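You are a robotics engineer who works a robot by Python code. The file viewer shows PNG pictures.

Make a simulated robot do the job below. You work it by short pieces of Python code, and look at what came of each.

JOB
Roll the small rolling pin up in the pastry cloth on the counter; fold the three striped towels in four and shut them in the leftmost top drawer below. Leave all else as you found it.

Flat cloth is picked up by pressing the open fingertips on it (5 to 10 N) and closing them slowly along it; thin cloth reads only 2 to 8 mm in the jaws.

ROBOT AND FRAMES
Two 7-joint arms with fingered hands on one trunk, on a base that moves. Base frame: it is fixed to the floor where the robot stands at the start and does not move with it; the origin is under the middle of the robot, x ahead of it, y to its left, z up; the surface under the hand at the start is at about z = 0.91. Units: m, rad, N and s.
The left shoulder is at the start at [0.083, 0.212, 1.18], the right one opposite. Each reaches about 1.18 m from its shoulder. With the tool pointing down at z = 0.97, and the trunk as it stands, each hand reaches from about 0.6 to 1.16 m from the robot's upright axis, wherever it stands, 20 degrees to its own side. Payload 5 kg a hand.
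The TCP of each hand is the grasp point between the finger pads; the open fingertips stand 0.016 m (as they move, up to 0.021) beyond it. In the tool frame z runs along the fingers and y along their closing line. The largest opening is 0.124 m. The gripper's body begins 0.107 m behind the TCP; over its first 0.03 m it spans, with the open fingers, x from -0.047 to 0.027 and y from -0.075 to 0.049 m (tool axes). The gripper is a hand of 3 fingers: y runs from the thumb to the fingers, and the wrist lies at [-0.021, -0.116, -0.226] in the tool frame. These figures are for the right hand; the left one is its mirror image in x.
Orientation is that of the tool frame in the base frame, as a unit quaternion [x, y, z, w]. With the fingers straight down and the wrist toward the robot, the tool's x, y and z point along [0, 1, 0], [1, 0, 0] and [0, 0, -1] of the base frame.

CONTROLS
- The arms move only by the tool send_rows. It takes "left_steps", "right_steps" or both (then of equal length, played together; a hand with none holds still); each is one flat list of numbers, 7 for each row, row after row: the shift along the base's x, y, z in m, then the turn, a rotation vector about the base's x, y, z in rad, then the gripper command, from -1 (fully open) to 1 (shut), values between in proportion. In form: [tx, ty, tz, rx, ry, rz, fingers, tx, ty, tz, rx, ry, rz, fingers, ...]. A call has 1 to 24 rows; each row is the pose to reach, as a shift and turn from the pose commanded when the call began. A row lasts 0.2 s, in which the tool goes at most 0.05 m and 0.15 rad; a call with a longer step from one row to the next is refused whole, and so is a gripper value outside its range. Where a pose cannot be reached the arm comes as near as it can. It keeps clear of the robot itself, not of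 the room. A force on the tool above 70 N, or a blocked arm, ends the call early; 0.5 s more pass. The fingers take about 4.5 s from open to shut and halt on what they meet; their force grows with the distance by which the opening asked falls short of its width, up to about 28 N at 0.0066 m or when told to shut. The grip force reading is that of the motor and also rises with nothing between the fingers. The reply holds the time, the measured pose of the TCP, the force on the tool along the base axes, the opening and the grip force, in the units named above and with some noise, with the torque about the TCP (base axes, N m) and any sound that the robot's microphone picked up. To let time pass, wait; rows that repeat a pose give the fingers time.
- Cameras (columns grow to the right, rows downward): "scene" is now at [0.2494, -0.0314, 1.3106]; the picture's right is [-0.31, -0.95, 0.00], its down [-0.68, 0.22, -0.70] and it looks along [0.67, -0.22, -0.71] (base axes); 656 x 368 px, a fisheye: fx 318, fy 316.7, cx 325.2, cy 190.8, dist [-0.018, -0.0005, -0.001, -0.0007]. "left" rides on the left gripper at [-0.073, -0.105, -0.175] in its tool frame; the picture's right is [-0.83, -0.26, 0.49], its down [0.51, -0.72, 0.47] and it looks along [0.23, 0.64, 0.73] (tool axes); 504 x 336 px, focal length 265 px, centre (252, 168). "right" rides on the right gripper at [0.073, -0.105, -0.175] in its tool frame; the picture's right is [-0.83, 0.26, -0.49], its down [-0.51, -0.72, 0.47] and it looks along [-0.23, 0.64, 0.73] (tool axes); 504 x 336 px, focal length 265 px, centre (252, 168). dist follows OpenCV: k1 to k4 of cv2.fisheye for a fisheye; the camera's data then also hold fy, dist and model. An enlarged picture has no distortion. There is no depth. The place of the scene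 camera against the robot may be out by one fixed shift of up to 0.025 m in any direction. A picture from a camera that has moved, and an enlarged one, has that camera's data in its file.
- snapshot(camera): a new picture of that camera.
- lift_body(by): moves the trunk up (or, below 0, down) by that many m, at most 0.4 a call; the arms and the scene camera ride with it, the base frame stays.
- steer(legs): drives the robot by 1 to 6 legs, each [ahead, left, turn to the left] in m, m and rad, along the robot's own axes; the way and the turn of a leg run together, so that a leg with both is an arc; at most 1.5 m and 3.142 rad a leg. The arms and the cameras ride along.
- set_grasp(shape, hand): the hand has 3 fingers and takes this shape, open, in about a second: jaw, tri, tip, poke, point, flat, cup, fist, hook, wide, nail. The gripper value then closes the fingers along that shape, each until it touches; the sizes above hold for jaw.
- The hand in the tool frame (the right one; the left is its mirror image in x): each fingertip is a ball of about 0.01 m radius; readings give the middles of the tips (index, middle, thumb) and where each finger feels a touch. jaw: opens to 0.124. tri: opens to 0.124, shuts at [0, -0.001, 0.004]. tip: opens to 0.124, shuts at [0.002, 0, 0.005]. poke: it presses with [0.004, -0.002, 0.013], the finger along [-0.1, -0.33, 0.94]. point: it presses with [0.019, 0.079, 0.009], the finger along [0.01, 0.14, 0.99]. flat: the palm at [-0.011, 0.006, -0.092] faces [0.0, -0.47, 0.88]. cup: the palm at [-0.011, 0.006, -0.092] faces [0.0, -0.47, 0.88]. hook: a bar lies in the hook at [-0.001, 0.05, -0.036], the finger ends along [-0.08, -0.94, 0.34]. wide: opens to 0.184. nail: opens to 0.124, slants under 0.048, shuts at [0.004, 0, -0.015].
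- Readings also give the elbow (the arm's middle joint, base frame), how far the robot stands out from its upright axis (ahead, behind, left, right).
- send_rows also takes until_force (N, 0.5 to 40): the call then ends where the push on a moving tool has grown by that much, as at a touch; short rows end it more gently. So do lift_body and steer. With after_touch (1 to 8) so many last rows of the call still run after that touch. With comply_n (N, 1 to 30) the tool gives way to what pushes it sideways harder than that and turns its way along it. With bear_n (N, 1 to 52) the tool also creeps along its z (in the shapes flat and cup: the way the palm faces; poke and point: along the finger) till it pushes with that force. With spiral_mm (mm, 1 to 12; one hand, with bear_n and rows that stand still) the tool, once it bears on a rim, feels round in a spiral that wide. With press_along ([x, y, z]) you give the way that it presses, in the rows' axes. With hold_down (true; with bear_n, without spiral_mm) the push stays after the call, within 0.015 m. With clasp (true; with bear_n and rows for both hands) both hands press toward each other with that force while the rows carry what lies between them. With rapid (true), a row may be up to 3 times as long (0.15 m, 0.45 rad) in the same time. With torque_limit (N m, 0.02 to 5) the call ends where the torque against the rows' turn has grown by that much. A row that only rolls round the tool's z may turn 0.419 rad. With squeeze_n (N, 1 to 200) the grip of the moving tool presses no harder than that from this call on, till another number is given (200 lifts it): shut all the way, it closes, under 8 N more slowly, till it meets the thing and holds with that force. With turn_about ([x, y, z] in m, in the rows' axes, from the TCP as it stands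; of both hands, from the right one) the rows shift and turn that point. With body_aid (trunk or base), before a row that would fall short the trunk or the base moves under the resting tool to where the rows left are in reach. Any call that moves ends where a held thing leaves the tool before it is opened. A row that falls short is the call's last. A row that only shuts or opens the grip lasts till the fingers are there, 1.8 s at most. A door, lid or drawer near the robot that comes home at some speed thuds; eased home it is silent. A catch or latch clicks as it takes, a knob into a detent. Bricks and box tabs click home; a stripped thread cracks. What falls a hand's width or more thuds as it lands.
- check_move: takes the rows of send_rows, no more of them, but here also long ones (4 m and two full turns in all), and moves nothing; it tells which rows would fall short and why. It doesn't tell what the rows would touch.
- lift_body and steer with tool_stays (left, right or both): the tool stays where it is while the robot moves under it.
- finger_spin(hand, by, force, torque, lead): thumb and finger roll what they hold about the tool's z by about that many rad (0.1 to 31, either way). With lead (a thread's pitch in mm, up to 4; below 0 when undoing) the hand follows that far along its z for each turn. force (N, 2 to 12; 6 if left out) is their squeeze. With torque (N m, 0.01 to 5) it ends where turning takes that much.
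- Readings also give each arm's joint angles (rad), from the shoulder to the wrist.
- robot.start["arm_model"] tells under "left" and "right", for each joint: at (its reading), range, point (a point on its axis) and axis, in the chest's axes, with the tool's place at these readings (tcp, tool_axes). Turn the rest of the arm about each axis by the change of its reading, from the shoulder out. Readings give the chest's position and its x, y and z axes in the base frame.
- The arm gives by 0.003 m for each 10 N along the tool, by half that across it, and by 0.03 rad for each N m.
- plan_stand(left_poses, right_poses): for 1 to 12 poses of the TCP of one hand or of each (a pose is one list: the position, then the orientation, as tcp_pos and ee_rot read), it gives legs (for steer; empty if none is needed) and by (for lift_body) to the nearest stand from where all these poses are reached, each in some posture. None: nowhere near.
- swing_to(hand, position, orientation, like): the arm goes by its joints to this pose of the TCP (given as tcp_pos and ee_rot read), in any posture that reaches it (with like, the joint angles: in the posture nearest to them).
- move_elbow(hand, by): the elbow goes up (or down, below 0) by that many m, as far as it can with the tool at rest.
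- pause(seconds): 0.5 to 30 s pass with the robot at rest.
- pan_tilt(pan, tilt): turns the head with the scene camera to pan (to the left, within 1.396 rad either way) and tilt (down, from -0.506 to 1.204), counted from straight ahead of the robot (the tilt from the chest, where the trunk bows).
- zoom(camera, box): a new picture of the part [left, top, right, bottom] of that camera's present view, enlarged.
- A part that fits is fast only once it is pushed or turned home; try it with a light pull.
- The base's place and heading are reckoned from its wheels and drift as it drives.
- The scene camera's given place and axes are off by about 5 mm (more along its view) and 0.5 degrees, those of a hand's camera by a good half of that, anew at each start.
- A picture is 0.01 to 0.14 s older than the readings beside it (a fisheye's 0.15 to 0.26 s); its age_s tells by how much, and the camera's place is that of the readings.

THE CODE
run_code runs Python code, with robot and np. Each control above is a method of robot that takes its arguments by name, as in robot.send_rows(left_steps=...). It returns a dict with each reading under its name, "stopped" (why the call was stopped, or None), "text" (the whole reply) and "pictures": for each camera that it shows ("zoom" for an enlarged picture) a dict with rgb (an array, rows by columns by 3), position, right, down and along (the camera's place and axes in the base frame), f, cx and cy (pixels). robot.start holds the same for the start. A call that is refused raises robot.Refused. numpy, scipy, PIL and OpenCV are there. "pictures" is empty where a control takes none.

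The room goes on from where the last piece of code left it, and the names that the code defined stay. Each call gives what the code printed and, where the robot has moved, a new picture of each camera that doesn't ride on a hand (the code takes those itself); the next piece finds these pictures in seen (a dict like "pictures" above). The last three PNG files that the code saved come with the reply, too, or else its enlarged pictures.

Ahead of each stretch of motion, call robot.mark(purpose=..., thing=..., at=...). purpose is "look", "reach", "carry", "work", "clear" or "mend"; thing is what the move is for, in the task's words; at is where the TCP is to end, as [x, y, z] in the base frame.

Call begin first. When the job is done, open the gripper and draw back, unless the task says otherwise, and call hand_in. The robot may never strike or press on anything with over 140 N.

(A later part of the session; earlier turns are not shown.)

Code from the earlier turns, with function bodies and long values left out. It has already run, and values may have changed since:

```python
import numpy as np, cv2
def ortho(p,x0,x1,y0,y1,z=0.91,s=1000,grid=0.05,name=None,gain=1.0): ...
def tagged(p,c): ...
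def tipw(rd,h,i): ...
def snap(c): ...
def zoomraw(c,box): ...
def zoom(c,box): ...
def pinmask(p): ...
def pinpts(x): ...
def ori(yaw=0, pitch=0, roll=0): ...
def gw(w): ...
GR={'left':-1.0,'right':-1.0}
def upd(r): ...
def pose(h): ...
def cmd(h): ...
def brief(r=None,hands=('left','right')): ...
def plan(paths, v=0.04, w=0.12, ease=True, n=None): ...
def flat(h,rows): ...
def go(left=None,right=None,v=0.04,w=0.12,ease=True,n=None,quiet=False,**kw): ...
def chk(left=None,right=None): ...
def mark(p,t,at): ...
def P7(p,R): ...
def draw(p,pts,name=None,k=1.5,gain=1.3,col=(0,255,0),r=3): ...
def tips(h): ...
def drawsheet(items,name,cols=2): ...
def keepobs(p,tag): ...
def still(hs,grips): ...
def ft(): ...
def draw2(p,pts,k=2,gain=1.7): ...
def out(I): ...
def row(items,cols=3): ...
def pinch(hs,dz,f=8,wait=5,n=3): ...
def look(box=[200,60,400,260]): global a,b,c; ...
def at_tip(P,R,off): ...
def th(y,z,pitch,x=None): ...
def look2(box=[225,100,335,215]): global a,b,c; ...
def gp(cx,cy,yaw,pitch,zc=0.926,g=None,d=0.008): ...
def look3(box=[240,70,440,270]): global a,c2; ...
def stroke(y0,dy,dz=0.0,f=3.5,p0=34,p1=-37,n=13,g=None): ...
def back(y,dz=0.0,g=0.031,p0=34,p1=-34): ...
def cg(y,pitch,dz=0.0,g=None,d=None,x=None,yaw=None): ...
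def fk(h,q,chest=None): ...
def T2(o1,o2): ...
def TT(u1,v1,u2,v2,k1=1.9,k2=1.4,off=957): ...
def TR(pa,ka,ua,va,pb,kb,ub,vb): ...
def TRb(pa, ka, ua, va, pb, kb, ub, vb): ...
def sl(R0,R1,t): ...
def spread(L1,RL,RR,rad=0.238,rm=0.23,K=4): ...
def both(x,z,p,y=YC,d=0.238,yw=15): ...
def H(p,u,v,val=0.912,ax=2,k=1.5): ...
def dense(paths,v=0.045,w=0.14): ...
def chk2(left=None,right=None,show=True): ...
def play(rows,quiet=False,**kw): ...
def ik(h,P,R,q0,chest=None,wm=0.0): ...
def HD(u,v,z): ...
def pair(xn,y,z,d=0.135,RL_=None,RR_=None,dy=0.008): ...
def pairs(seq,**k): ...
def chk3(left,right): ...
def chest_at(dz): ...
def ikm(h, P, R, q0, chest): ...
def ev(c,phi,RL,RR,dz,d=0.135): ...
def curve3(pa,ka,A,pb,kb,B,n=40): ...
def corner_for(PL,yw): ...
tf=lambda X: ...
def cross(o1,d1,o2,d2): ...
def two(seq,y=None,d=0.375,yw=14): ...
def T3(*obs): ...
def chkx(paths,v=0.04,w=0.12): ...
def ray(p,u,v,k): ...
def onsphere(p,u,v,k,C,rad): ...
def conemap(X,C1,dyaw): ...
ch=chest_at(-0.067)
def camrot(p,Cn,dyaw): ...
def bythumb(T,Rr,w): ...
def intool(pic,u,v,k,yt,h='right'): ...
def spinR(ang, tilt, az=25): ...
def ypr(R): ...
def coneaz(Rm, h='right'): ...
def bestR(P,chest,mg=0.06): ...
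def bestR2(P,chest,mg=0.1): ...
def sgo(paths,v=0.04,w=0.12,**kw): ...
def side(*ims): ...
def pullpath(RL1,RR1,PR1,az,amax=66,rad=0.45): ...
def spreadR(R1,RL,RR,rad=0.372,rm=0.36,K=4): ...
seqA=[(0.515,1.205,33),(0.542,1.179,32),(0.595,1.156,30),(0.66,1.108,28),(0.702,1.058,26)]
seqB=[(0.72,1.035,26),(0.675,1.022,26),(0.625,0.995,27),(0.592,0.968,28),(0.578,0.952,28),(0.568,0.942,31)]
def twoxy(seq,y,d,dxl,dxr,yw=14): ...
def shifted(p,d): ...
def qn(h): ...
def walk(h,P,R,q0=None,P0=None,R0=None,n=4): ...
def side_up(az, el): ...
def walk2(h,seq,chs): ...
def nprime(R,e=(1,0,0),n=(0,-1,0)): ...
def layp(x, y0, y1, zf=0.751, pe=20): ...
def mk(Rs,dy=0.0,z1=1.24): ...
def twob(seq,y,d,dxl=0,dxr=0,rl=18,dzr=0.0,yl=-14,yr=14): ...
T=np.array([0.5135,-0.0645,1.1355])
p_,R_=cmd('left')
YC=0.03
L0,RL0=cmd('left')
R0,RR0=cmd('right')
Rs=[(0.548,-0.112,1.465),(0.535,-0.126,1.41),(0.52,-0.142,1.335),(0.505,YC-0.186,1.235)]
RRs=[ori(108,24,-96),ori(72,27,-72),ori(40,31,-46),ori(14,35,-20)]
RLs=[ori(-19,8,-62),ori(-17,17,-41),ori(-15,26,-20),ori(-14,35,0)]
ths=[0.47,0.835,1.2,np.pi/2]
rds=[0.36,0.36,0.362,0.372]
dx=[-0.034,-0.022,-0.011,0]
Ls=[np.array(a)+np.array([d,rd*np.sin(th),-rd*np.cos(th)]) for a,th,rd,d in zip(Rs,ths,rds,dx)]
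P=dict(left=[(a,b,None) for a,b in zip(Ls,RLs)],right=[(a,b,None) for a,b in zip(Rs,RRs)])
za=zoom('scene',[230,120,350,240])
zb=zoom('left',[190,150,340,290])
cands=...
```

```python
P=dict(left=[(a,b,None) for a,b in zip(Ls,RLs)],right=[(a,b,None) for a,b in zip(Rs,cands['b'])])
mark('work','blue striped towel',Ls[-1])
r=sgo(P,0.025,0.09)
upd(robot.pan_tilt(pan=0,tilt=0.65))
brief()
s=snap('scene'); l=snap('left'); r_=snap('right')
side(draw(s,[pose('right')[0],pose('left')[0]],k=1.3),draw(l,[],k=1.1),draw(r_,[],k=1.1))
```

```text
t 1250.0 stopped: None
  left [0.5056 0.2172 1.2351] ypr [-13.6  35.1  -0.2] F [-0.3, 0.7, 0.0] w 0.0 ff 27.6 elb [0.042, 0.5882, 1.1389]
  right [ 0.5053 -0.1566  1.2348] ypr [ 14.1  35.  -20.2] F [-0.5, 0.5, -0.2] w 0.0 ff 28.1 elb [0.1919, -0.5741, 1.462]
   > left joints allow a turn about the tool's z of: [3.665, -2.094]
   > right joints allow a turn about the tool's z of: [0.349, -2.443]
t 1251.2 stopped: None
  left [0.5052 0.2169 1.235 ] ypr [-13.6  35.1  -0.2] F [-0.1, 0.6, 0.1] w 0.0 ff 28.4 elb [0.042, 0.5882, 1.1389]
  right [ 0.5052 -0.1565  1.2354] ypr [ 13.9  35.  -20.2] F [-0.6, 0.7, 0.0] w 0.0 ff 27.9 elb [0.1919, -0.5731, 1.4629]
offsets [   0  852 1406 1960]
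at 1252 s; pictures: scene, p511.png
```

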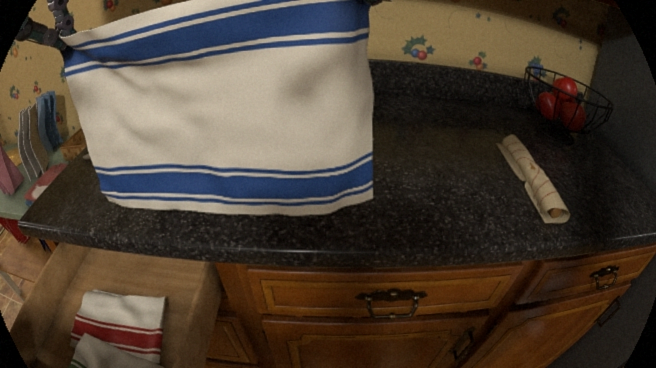

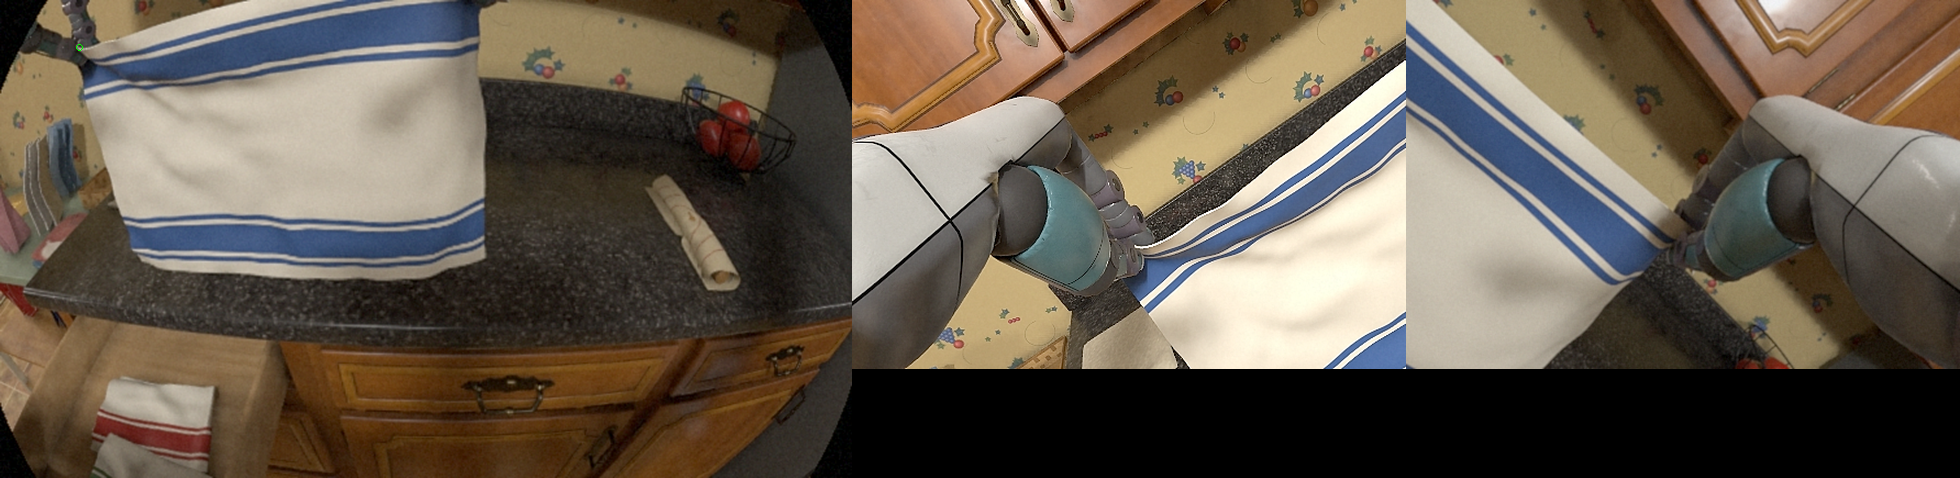

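```python
def twoc(seq,y,d,dxl=0,dxr=0,rl=0,rr=-20,dzr=0.0,yl=-14,yr=14):
    n=len(seq); rr=np.broadcast_to(rr,n); rl=np.broadcast_to(rl,n)
    return dict(left=[((x+dxl,y+d/2,z),ori(yl,p,a),None) for (x,z,p),a in zip(seq,rl)],right=[((x+dxr,y-d/2,z+dzr),ori(yr,p,a),None) for (x,z,p),a in zip(seq,rr)])
P=twoc(seqA,0.03,0.372,rl=[0,2,4,5,5],rr=[-20,-19,-18,-17,-16])
print(walk2('right',[(a,b) for a,b,_ in P['right']],ch)); print(walk2('left',[(a,b) for a,b,_ in P['left']],ch))
if chkx(P,0.018,0.08):
    mark('work','blue striped towel',P['left'][-1][0])
    r=sgo(P,0.018,0.08)
s=snap('scene'); zs=zoom('scene',[90,80,400,260])
side(draw(zs,[pose('right')[0],pose('left')[0]],k=1.5),ortho(zs,0.46,0.85,-0.27,0.33,z=0.912,s=1500,gain=1.3))
```

```text
[(0.0, 0.08, 4), (0.0, 0.11, 4), (0.0, 0.14, 2), (0.0, 0.14, 2), (0.0, 0.12, 2)]
[(0.0, 0.14, 4), (0.0, 0.15, 4), (0.0, 0.24, 4), (0.0, 0.35, 4), (0.0, 0.44, 4)]
18 OK
t 1256.6 stopped: None
  left [0.7023 0.217  1.0573] ypr [-14.  26.   5.] F [-0.3, 0.6, 0.1] w 0.0 ff 27.8 elb [0.1731, 0.5561, 1.1591]
  right [ 0.7022 -0.1555  1.0577] ypr [ 13.8  26.  -16.1] F [-0.5, 0.6, -0.1] w 0.0 ff 27.8 elb [0.354, -0.5679, 1.3171]
   > left joints allow a turn about the tool's z of: [3.491, -2.269]
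   > right joints allow a turn about the tool's z of: [0.349, -1.92]
offsets [   0  984 1885]
at 1257 s; pictures: scene, p512.png
```

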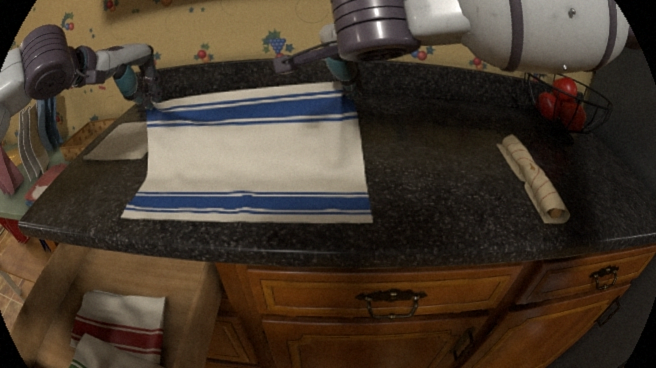

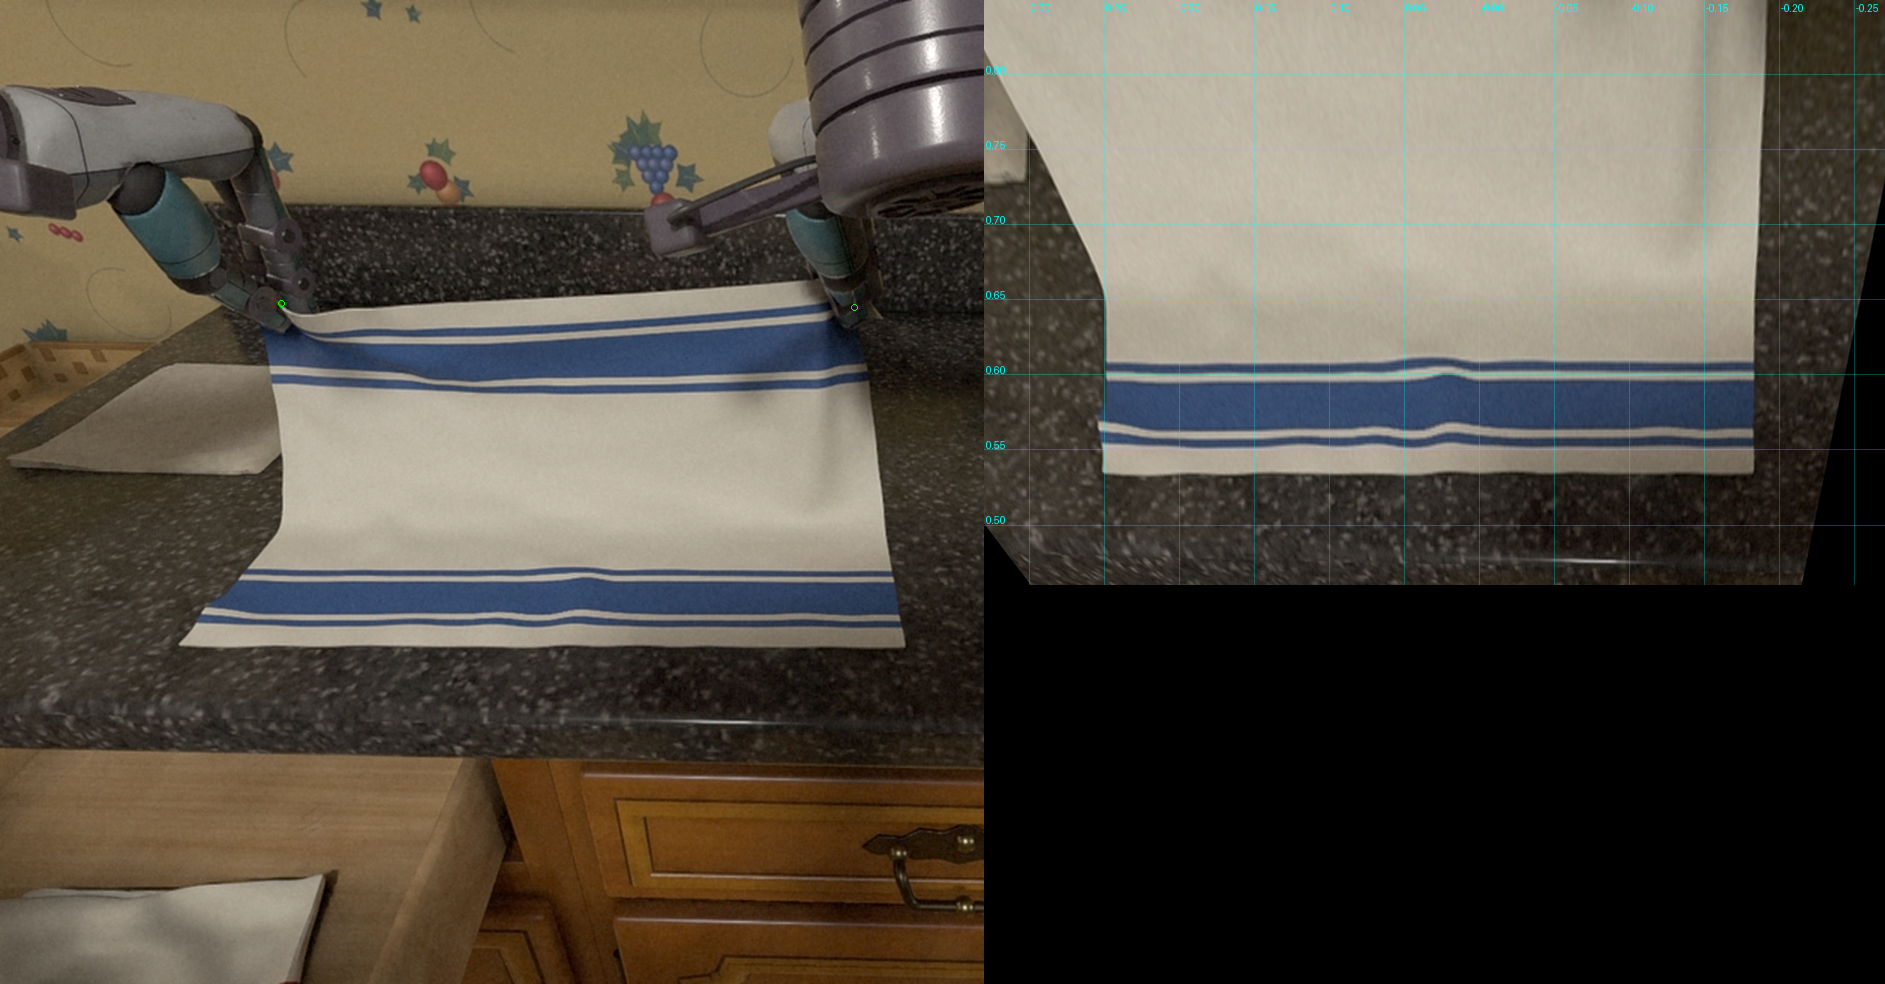

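```python
P=twoc(seqB,0.031,0.378,dxl=-0.018,dxr=-0.010,rl=[5,5,6,6,7,7],rr=[-16,-15,-14,-12,-11,-10],dzr=-0.002,yl=-13,yr=17)
print(walk2('right',[(a,b) for a,b,_ in P['right']],ch)); print(walk2('left',[(a,b) for a,b,_ in P['left']],ch))
if chkx(P,0.018,0.08):
    mark('work','blue striped towel',P['left'][-1][0])
    r=sgo(P,0.018,0.08)
s=snap('scene'); zs=zoom('scene',[90,80,400,260])
side(draw(zs,[pose('right')[0],pose('left')[0]],k=1.5),ortho(zs,0.46,0.85,-0.27,0.33,z=0.912,s=1500,gain=1.3))
l=snap('left'); r_=snap('right')
side(draw(l,[pose('left')[0]],k=1.9),draw(r_,[pose('right')[0]],k=1.9))
```

```text
[(0.0, 0.15, 2), (0.0, 0.18, 2), (0.0, 0.16, 4), (0.0, 0.08, 4), (0.0, 0.05, 4), (0.0, 0.01, 4)]
[(0.0, 0.43, 4), (0.0, 0.31, 4), (0.0, 0.18, 4), (0.0, 0.1, 4), (0.0, 0.06, 4), (0.0, 0.03, 4)]
14 OK
t 1260.6 stopped: None
  left [0.5505 0.2203 0.9416] ypr [-13.   30.9   7.1] F [-0.1, -0.8, 0.3] w 0.0 ff 28.6 elb [0.04, 0.5891, 1.1032]
  right [ 0.5573 -0.1579  0.9401] ypr [ 17.   30.9 -10.1] F [-0.5, 1.9, -0.1] w 0.0 ff 27.6 elb [0.3551, -0.6141, 1.24]
   > left joints allow a turn about the tool's z of: [4.189, -0.175]
   > right joints allow a turn about the tool's z of: [0.698, -1.222]
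offsets [   0  984 1885]
offsets [   0  957 1914]
at 1261 s; pictures: scene, p513.png, p514.png
```

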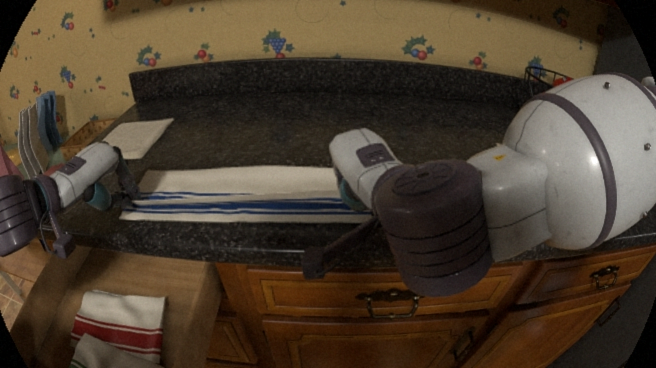

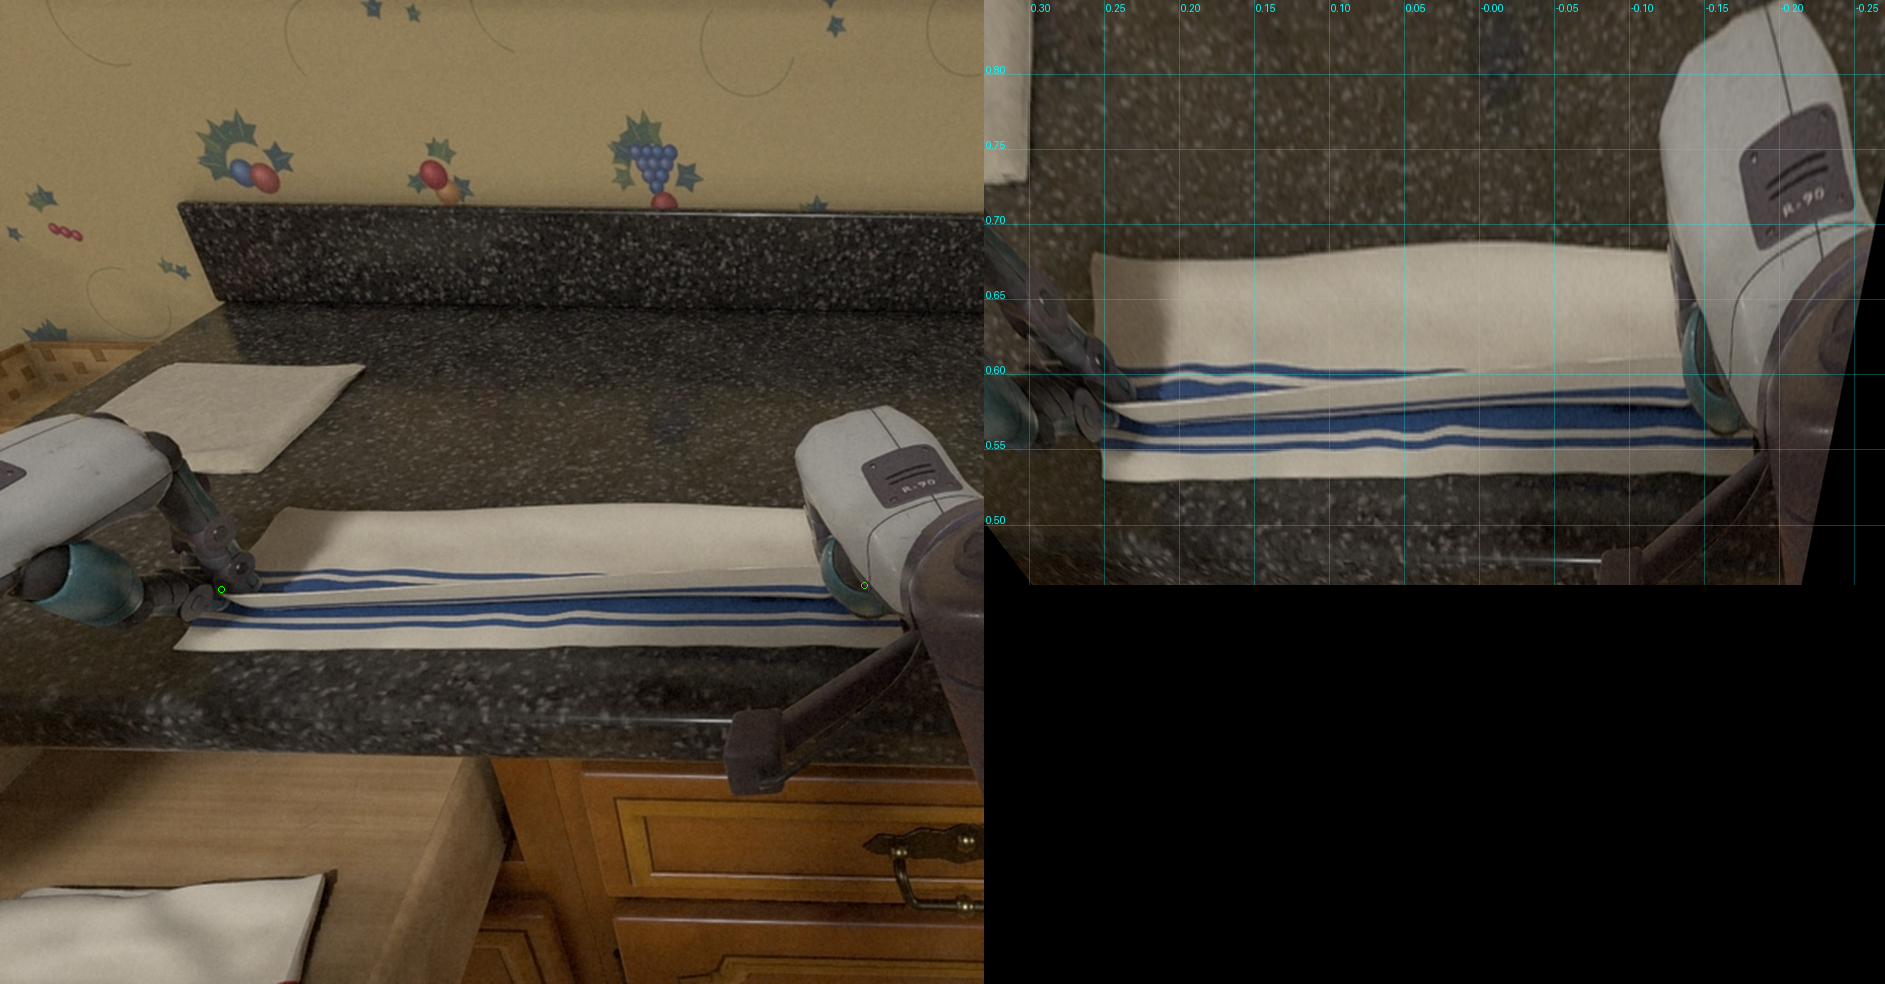

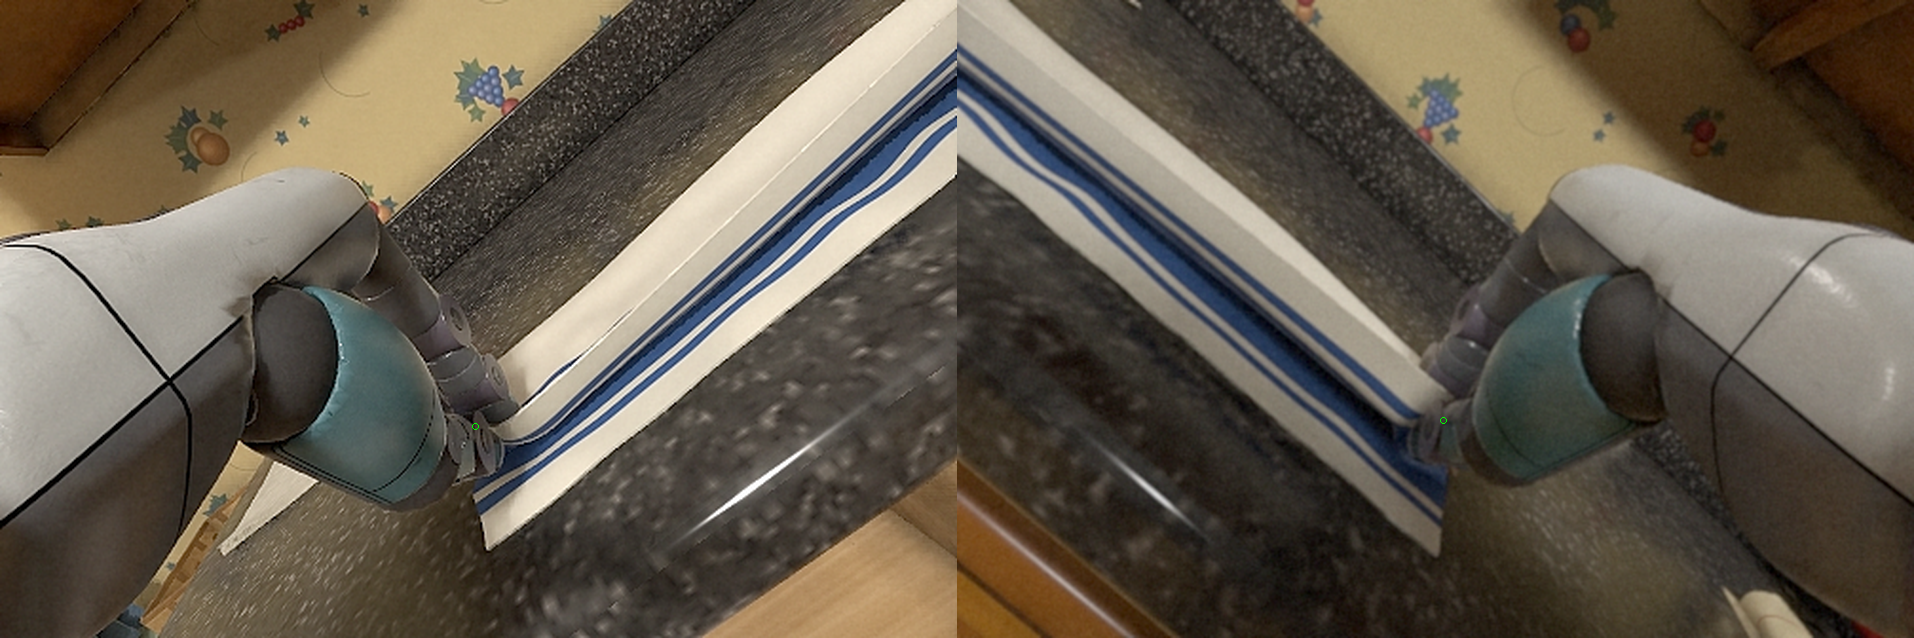

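```python
pl,Rl=cmd('left'); pr,Rr=cmd('right'); g=gw(0.026)
mark('clear','blue striped towel',(0.56,0.245,1.03))
P=dict(left=[(pl+[0.001,0.002,0.004],Rl,g),((0.532,0.252,0.963),ori(-18,28,5),g),((0.56,0.245,1.03),ori(-38,20,4),gw(0.04))],
       right=[(pr+[0.001,-0.002,0.004],Rr,g),((0.545,-0.222,0.96),ori(22,26,-5),g),((0.58,-0.33,1.07),ori(25,20),g)])
print(chkx(P,0.02,0.08))
r=play(dict(left=[(pl+[0,0,0.002],Rl,gw(0.012)),(pl+[0.001,0.001,0.004],Rl,g)]+[(pl+[0.001,0.001,0.004],Rl,g)]*3,right=[(pr+[0,0,0.002],Rr,gw(0.012)),(pr+[0.001,-0.001,0.004],Rr,g)]+[(pr+[0.001,-0.001,0.004],Rr,g)]*3))
P={h:v[1:] for h,v in P.items()}
if not r['bad'] and chkx(P,0.02,0.08): r=sgo(P,0.02,0.08)
s=snap('scene'); zs=zoom('scene',[90,80,400,260])
side(draw(zs,[pose('right')[0],pose('left')[0]],k=1.5),ortho(zs,0.46,0.85,-0.27,0.33,z=0.912,s=1500,gain=1.3))
```

```text
14 [('right', '3, 4, 5 ', 'joint 4 at its end (1 is at the shoulder); short by 0.014 m and 0.035 rad')]
False
t 1261.9 stopped: None
  left [0.5519 0.2215 0.9456] ypr [-13.   30.9   7.1] F [-0.2, 0.8, 0.1] w 0.0258 ff 0.1 elb [0.04, 0.5891, 1.1032]
  right [ 0.5587 -0.1596  0.9437] ypr [16.9 30.8 -9.9] F [-0.5, 0.5, -0.1] w 0.0281 ff 0.1 elb [0.3521, -0.617, 1.2411]
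   > left joints allow a turn about the tool's z of: [4.189, -0.175]
   > right joints allow a turn about the tool's z of: [0.698, -1.222]
13 [('right', '2, 3, 4, 5 ', 'joint 4 at its end (1 is at the shoulder); short by 0.016 m and 0.035 rad')]
offsets [   0  984 1885]
at 1262 s; pictures: scene, p515.png
```

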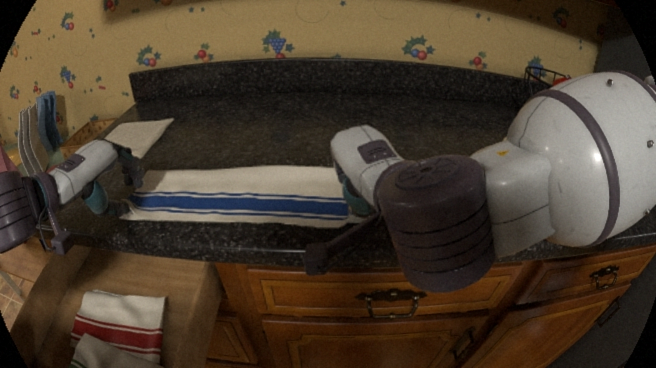

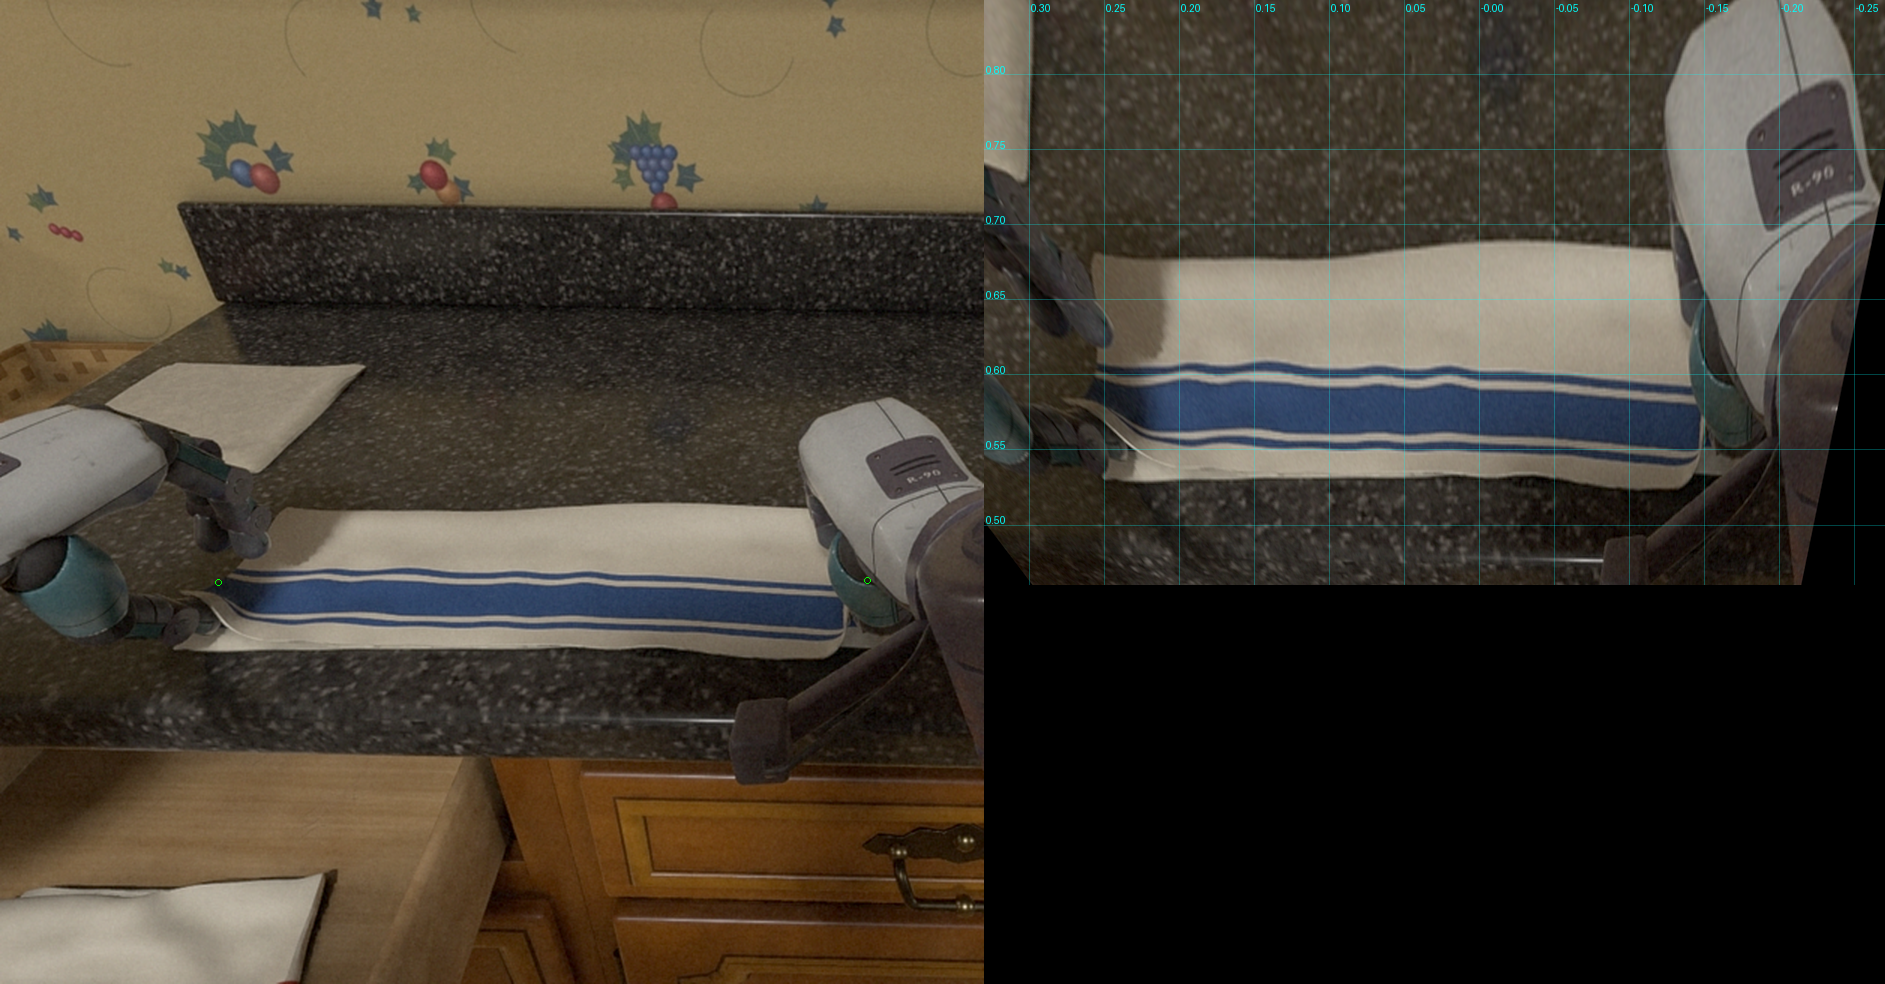

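```python
for a,o in [((0.56,-0.225,0.956),ori(20,25,-3)),((0.565,-0.225,0.956),ori(22,22,0)),((0.57,-0.225,0.956),ori(22,22,0))]:
    P=dict(left=[((0.534,0.255,0.961),ori(-18,28,5),g),((0.56,0.245,1.03),ori(-38,20,4),gw(0.04))],right=[(a,o,g),((0.60,-0.33,1.07),ori(25,18),g)])
    if chkx(P,0.02,0.08):
        print(a); r=sgo(P,0.02,0.08); break
s=snap('scene'); zs=zoom('scene',[90,80,400,260])
side(draw(zs,[pose('right')[0],pose('left')[0]],k=1.5),ortho(zs,0.46,0.85,-0.27,0.33,z=0.912,s=1500,gain=1.3))
```

```text
14 OK
(0.56, -0.225, 0.956)
t 1265.1 stopped: None
  left [0.5599 0.2455 1.0296] ypr [-38.   20.1   3.8] F [-0.2, 1.1, -0.3] w 0.0395 ff 0.1 elb [0.0441, 0.588, 1.116]
  right [ 0.5999 -0.3308  1.0702] ypr [25.  17.9 -0. ] F [-0.3, 0.3, -0.2] w 0.0281 ff 0.0 elb [0.147, -0.752, 1.2391]
   > left joints allow a turn about the tool's z of: [3.142, -2.618]
   > right joints allow a turn about the tool's z of: [2.443, -3.491]
offsets [   0  984 1885]
at 1265 s; pictures: scene, p516.png
```

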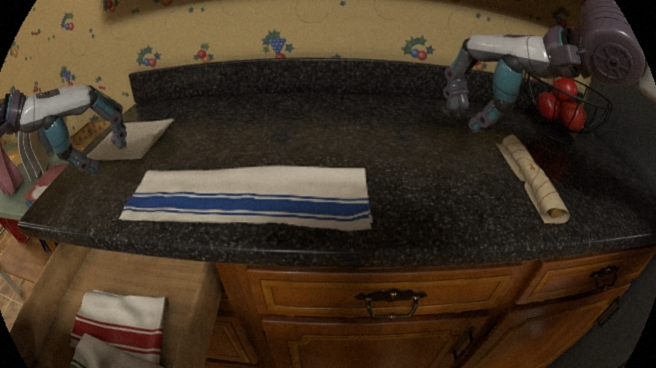

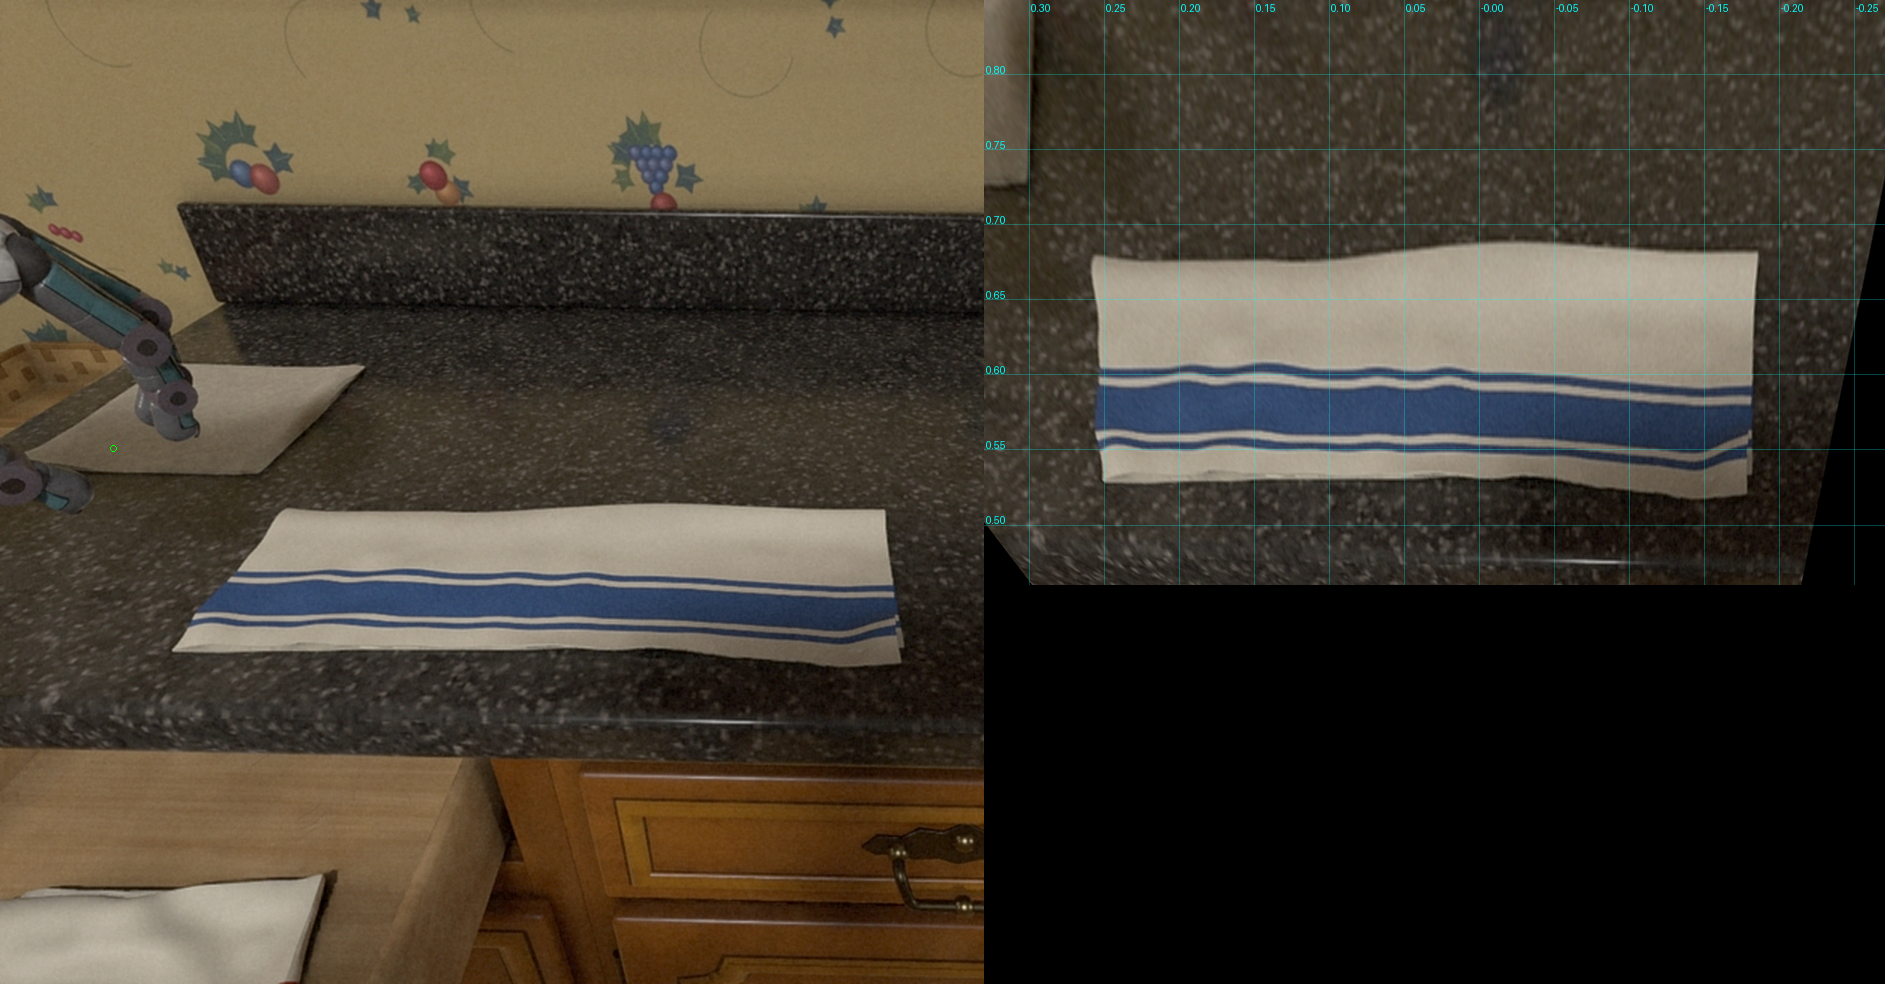

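```python
RP=ori(-89,0.5,7); g=gw(0.076)
P=dict(left=[((0.585,0.12,1.01),ori(-70,8,6),g),((0.597,0.04,0.965),RP,g),((0.597,0.034,0.943),RP,g)])
if chkx(P,0.03,0.1):
    mark('reach','blue striped towel',(0.597,0.034,0.934))
    r=sgo(P,0.03,0.1)
print(np.round(tips('left'),4))
zs=zoom('scene',[110,90,400,250]); l=snap('left')
tp=[np.array([t[0],t[1],0.918]) for t in tips('left')]
side(draw(zs,tp,k=1.4),draw(l,tp,k=2))
```

```text
12 OK
t 1267.9 stopped: None
  left [0.597  0.0345 0.9428] ypr [-89.1   0.5   7. ] F [-0.2, 0.7, -0.1] w 0.0749 ff 0.1 elb [0.3001, 0.487, 1.143]
   > left joints allow a turn about the tool's z of: [1.745, -2.967]
[[ 0.589  -0.014   0.9365]
 [ 0.6142 -0.0142  0.94  ]
 [ 0.5963  0.0838  0.9389]]
offsets [   0  918 1926]
at 1268 s; pictures: scene, p517.png
```

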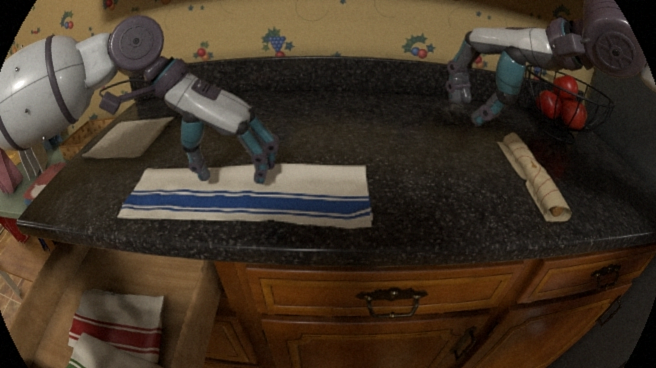

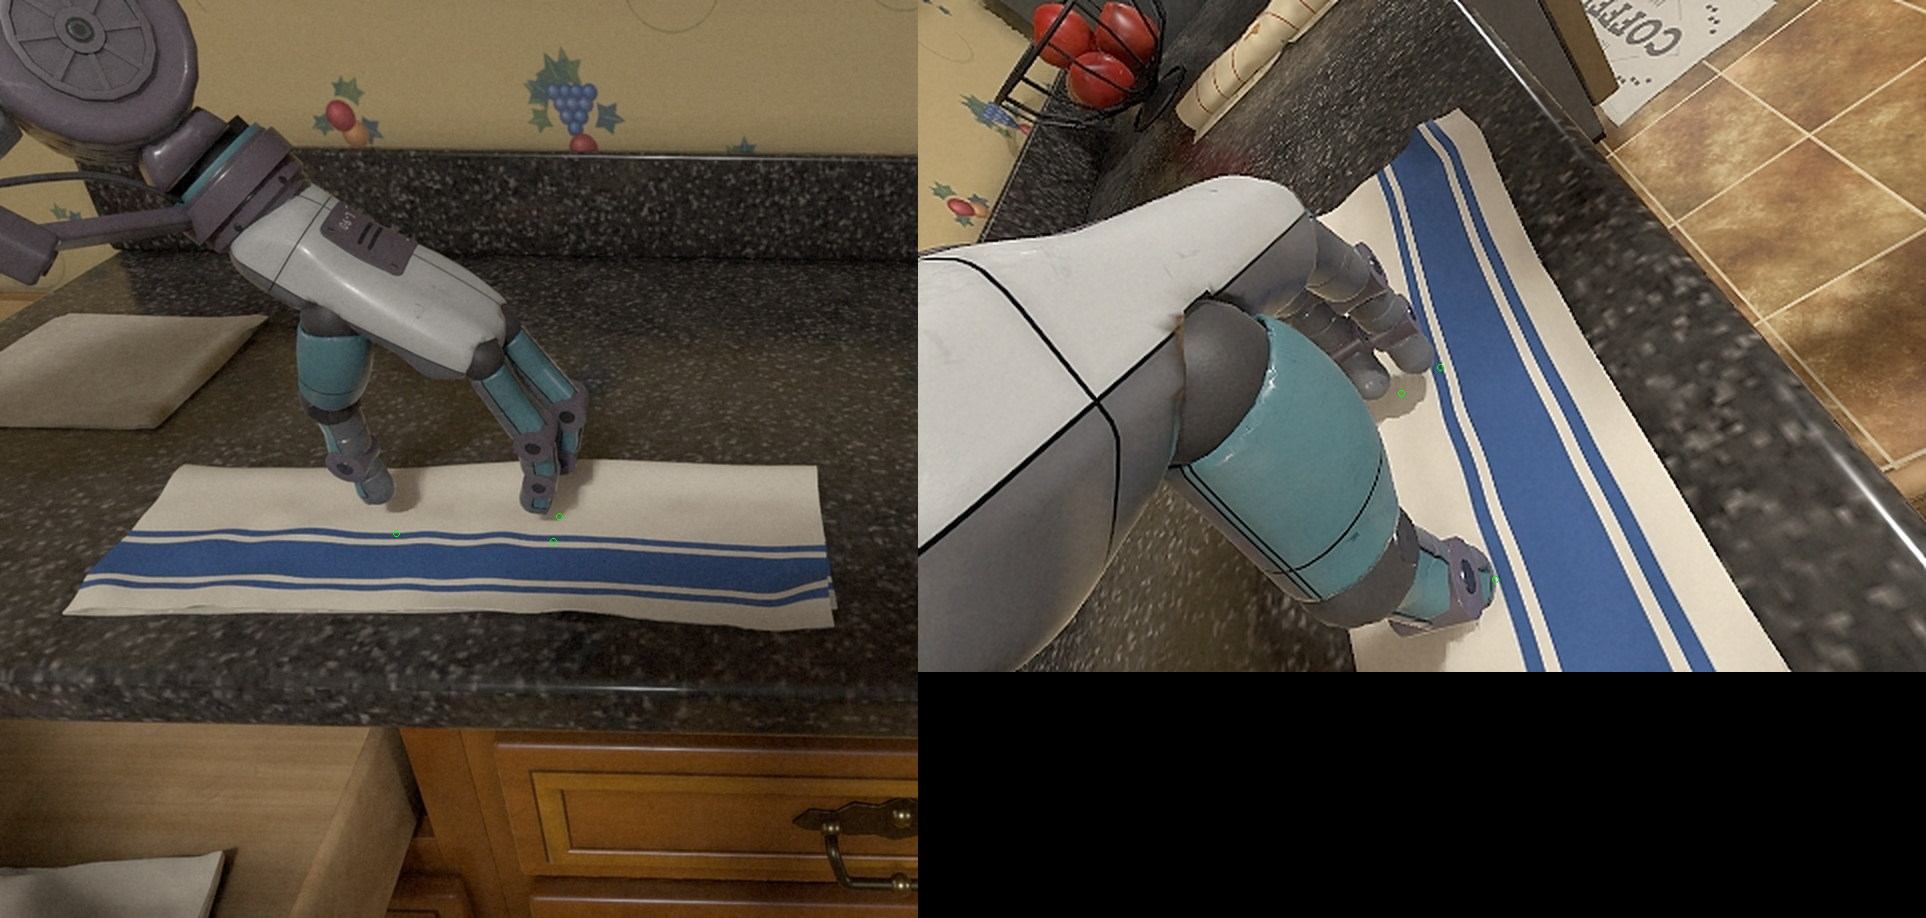

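```python
p,R=cmd('left'); RP=ori(-89,1.0,6.5); q=p+[0,0,-0.009]
mark('work','blue striped towel',q)
r=play(dict(left=[(p+[0,0,-0.0045],RP,GR['left']),(q,RP,GR['left'])]+[(q,RP,GR['left'])]*5),bear_n=8)
print(np.round(tips('left'),4)); print([l for l in r['text'].split('\n') if l.startswith('left')])
```

```text
t 1269.4 stopped: None
  left [0.5977 0.0344 0.9295] ypr [-89.    0.7   6.6] F [0.7, 1.7, 6.7] w 0.0775 ff 0.1 elb [0.2999, 0.487, 1.139]
   > left joints allow a turn about the tool's z of: [1.745, -2.967]
[[ 0.5905 -0.0132  0.9244]
 [ 0.6149 -0.0142  0.9268]
 [ 0.5974  0.0834  0.9248]]
['left_tcp_pos: [0.5977, 0.0344, 0.9295]', 'left_ee_rot: [0.998, 0.009, 0.058, 0.006]', 'left_force: [0.7, 1.7, 6.7]', 'left_mean force: [-0.37, 1.48, 8.71]', 'left_moment: [0.04, -0.01, -0.04]', 'left_gripper_width: 0.0775', 'left_finger_force: 0.1', 'left_shape: jaw', 'left_fingertips: [[-0.0086, 0.0474, 0.0048], [0.0159, 0.0489, 0.0052], [0.0001, -0.0491, 0.0041]]', 'left_joint angles: [-0.819, 2.169, 1.517, 1.909, 2.0, -1.012, -0.752]', 'left_elbow: [0.2999, 0.487, 1.139]', "left joints allow a turn about the tool's z of: [1.745, -2.967]"]
at 1269 s; pictures: scene
```

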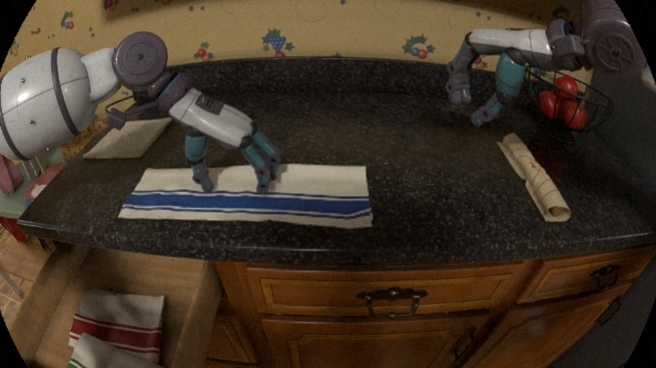

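```python
p,R=cmd('left')
r=play(dict(left=[(p,R,GR['left'])]*2+[(p,R,1.0)]*3),bear_n=8)
print([l for l in r['text'].split('\n') if l.startswith('left')])
zs=zoom('scene',[140,110,360,240]); l=snap('left')
side(draw(zs,[],k=1.4),draw(l,[],k=2))
out(ortho(zoom('scene',[90,80,400,260]),0.46,0.75,-0.27,0.33,z=0.912,s=1500,gain=1.3))
```

```text
t 1274.0 stopped: None
  left [0.5982 0.0339 0.9311] ypr [-89.    1.2   6.6] F [1.5, 1.3, 8.2] w 0.0 ff 27.9 elb [0.2989, 0.487, 1.139]
   > left joints allow a turn about the tool's z of: [1.92, -2.967]
['left_tcp_pos: [0.5982, 0.0339, 0.9311]', 'left_ee_rot: [0.998, 0.009, 0.058, 0.01]', 'left_force: [1.5, 1.3, 8.2]', 'left_mean force: [-0.02, 0.72, 8.25]', 'left_moment: [-0.21, -0.11, 0.04]', 'left_gripper_width: 0.0', 'left_finger_force: 27.9', 'left_shape: jaw', 'left_fingertips: [[-0.0119, 0.0063, 0.0038], [0.0107, 0.0053, 0.0062], [-0.0006, -0.0153, 0.003]]', 'left_joint angles: [-0.817, 2.168, 1.515, 1.909, 2.004, -1.007, -0.756]', 'left_elbow: [0.2989, 0.487, 1.139]', "left joints allow a turn about the tool's z of: [1.92, -2.967]"]
offsets [   0  918 1926]
at 1274 s; pictures: scene, p518.png, p519.png
```

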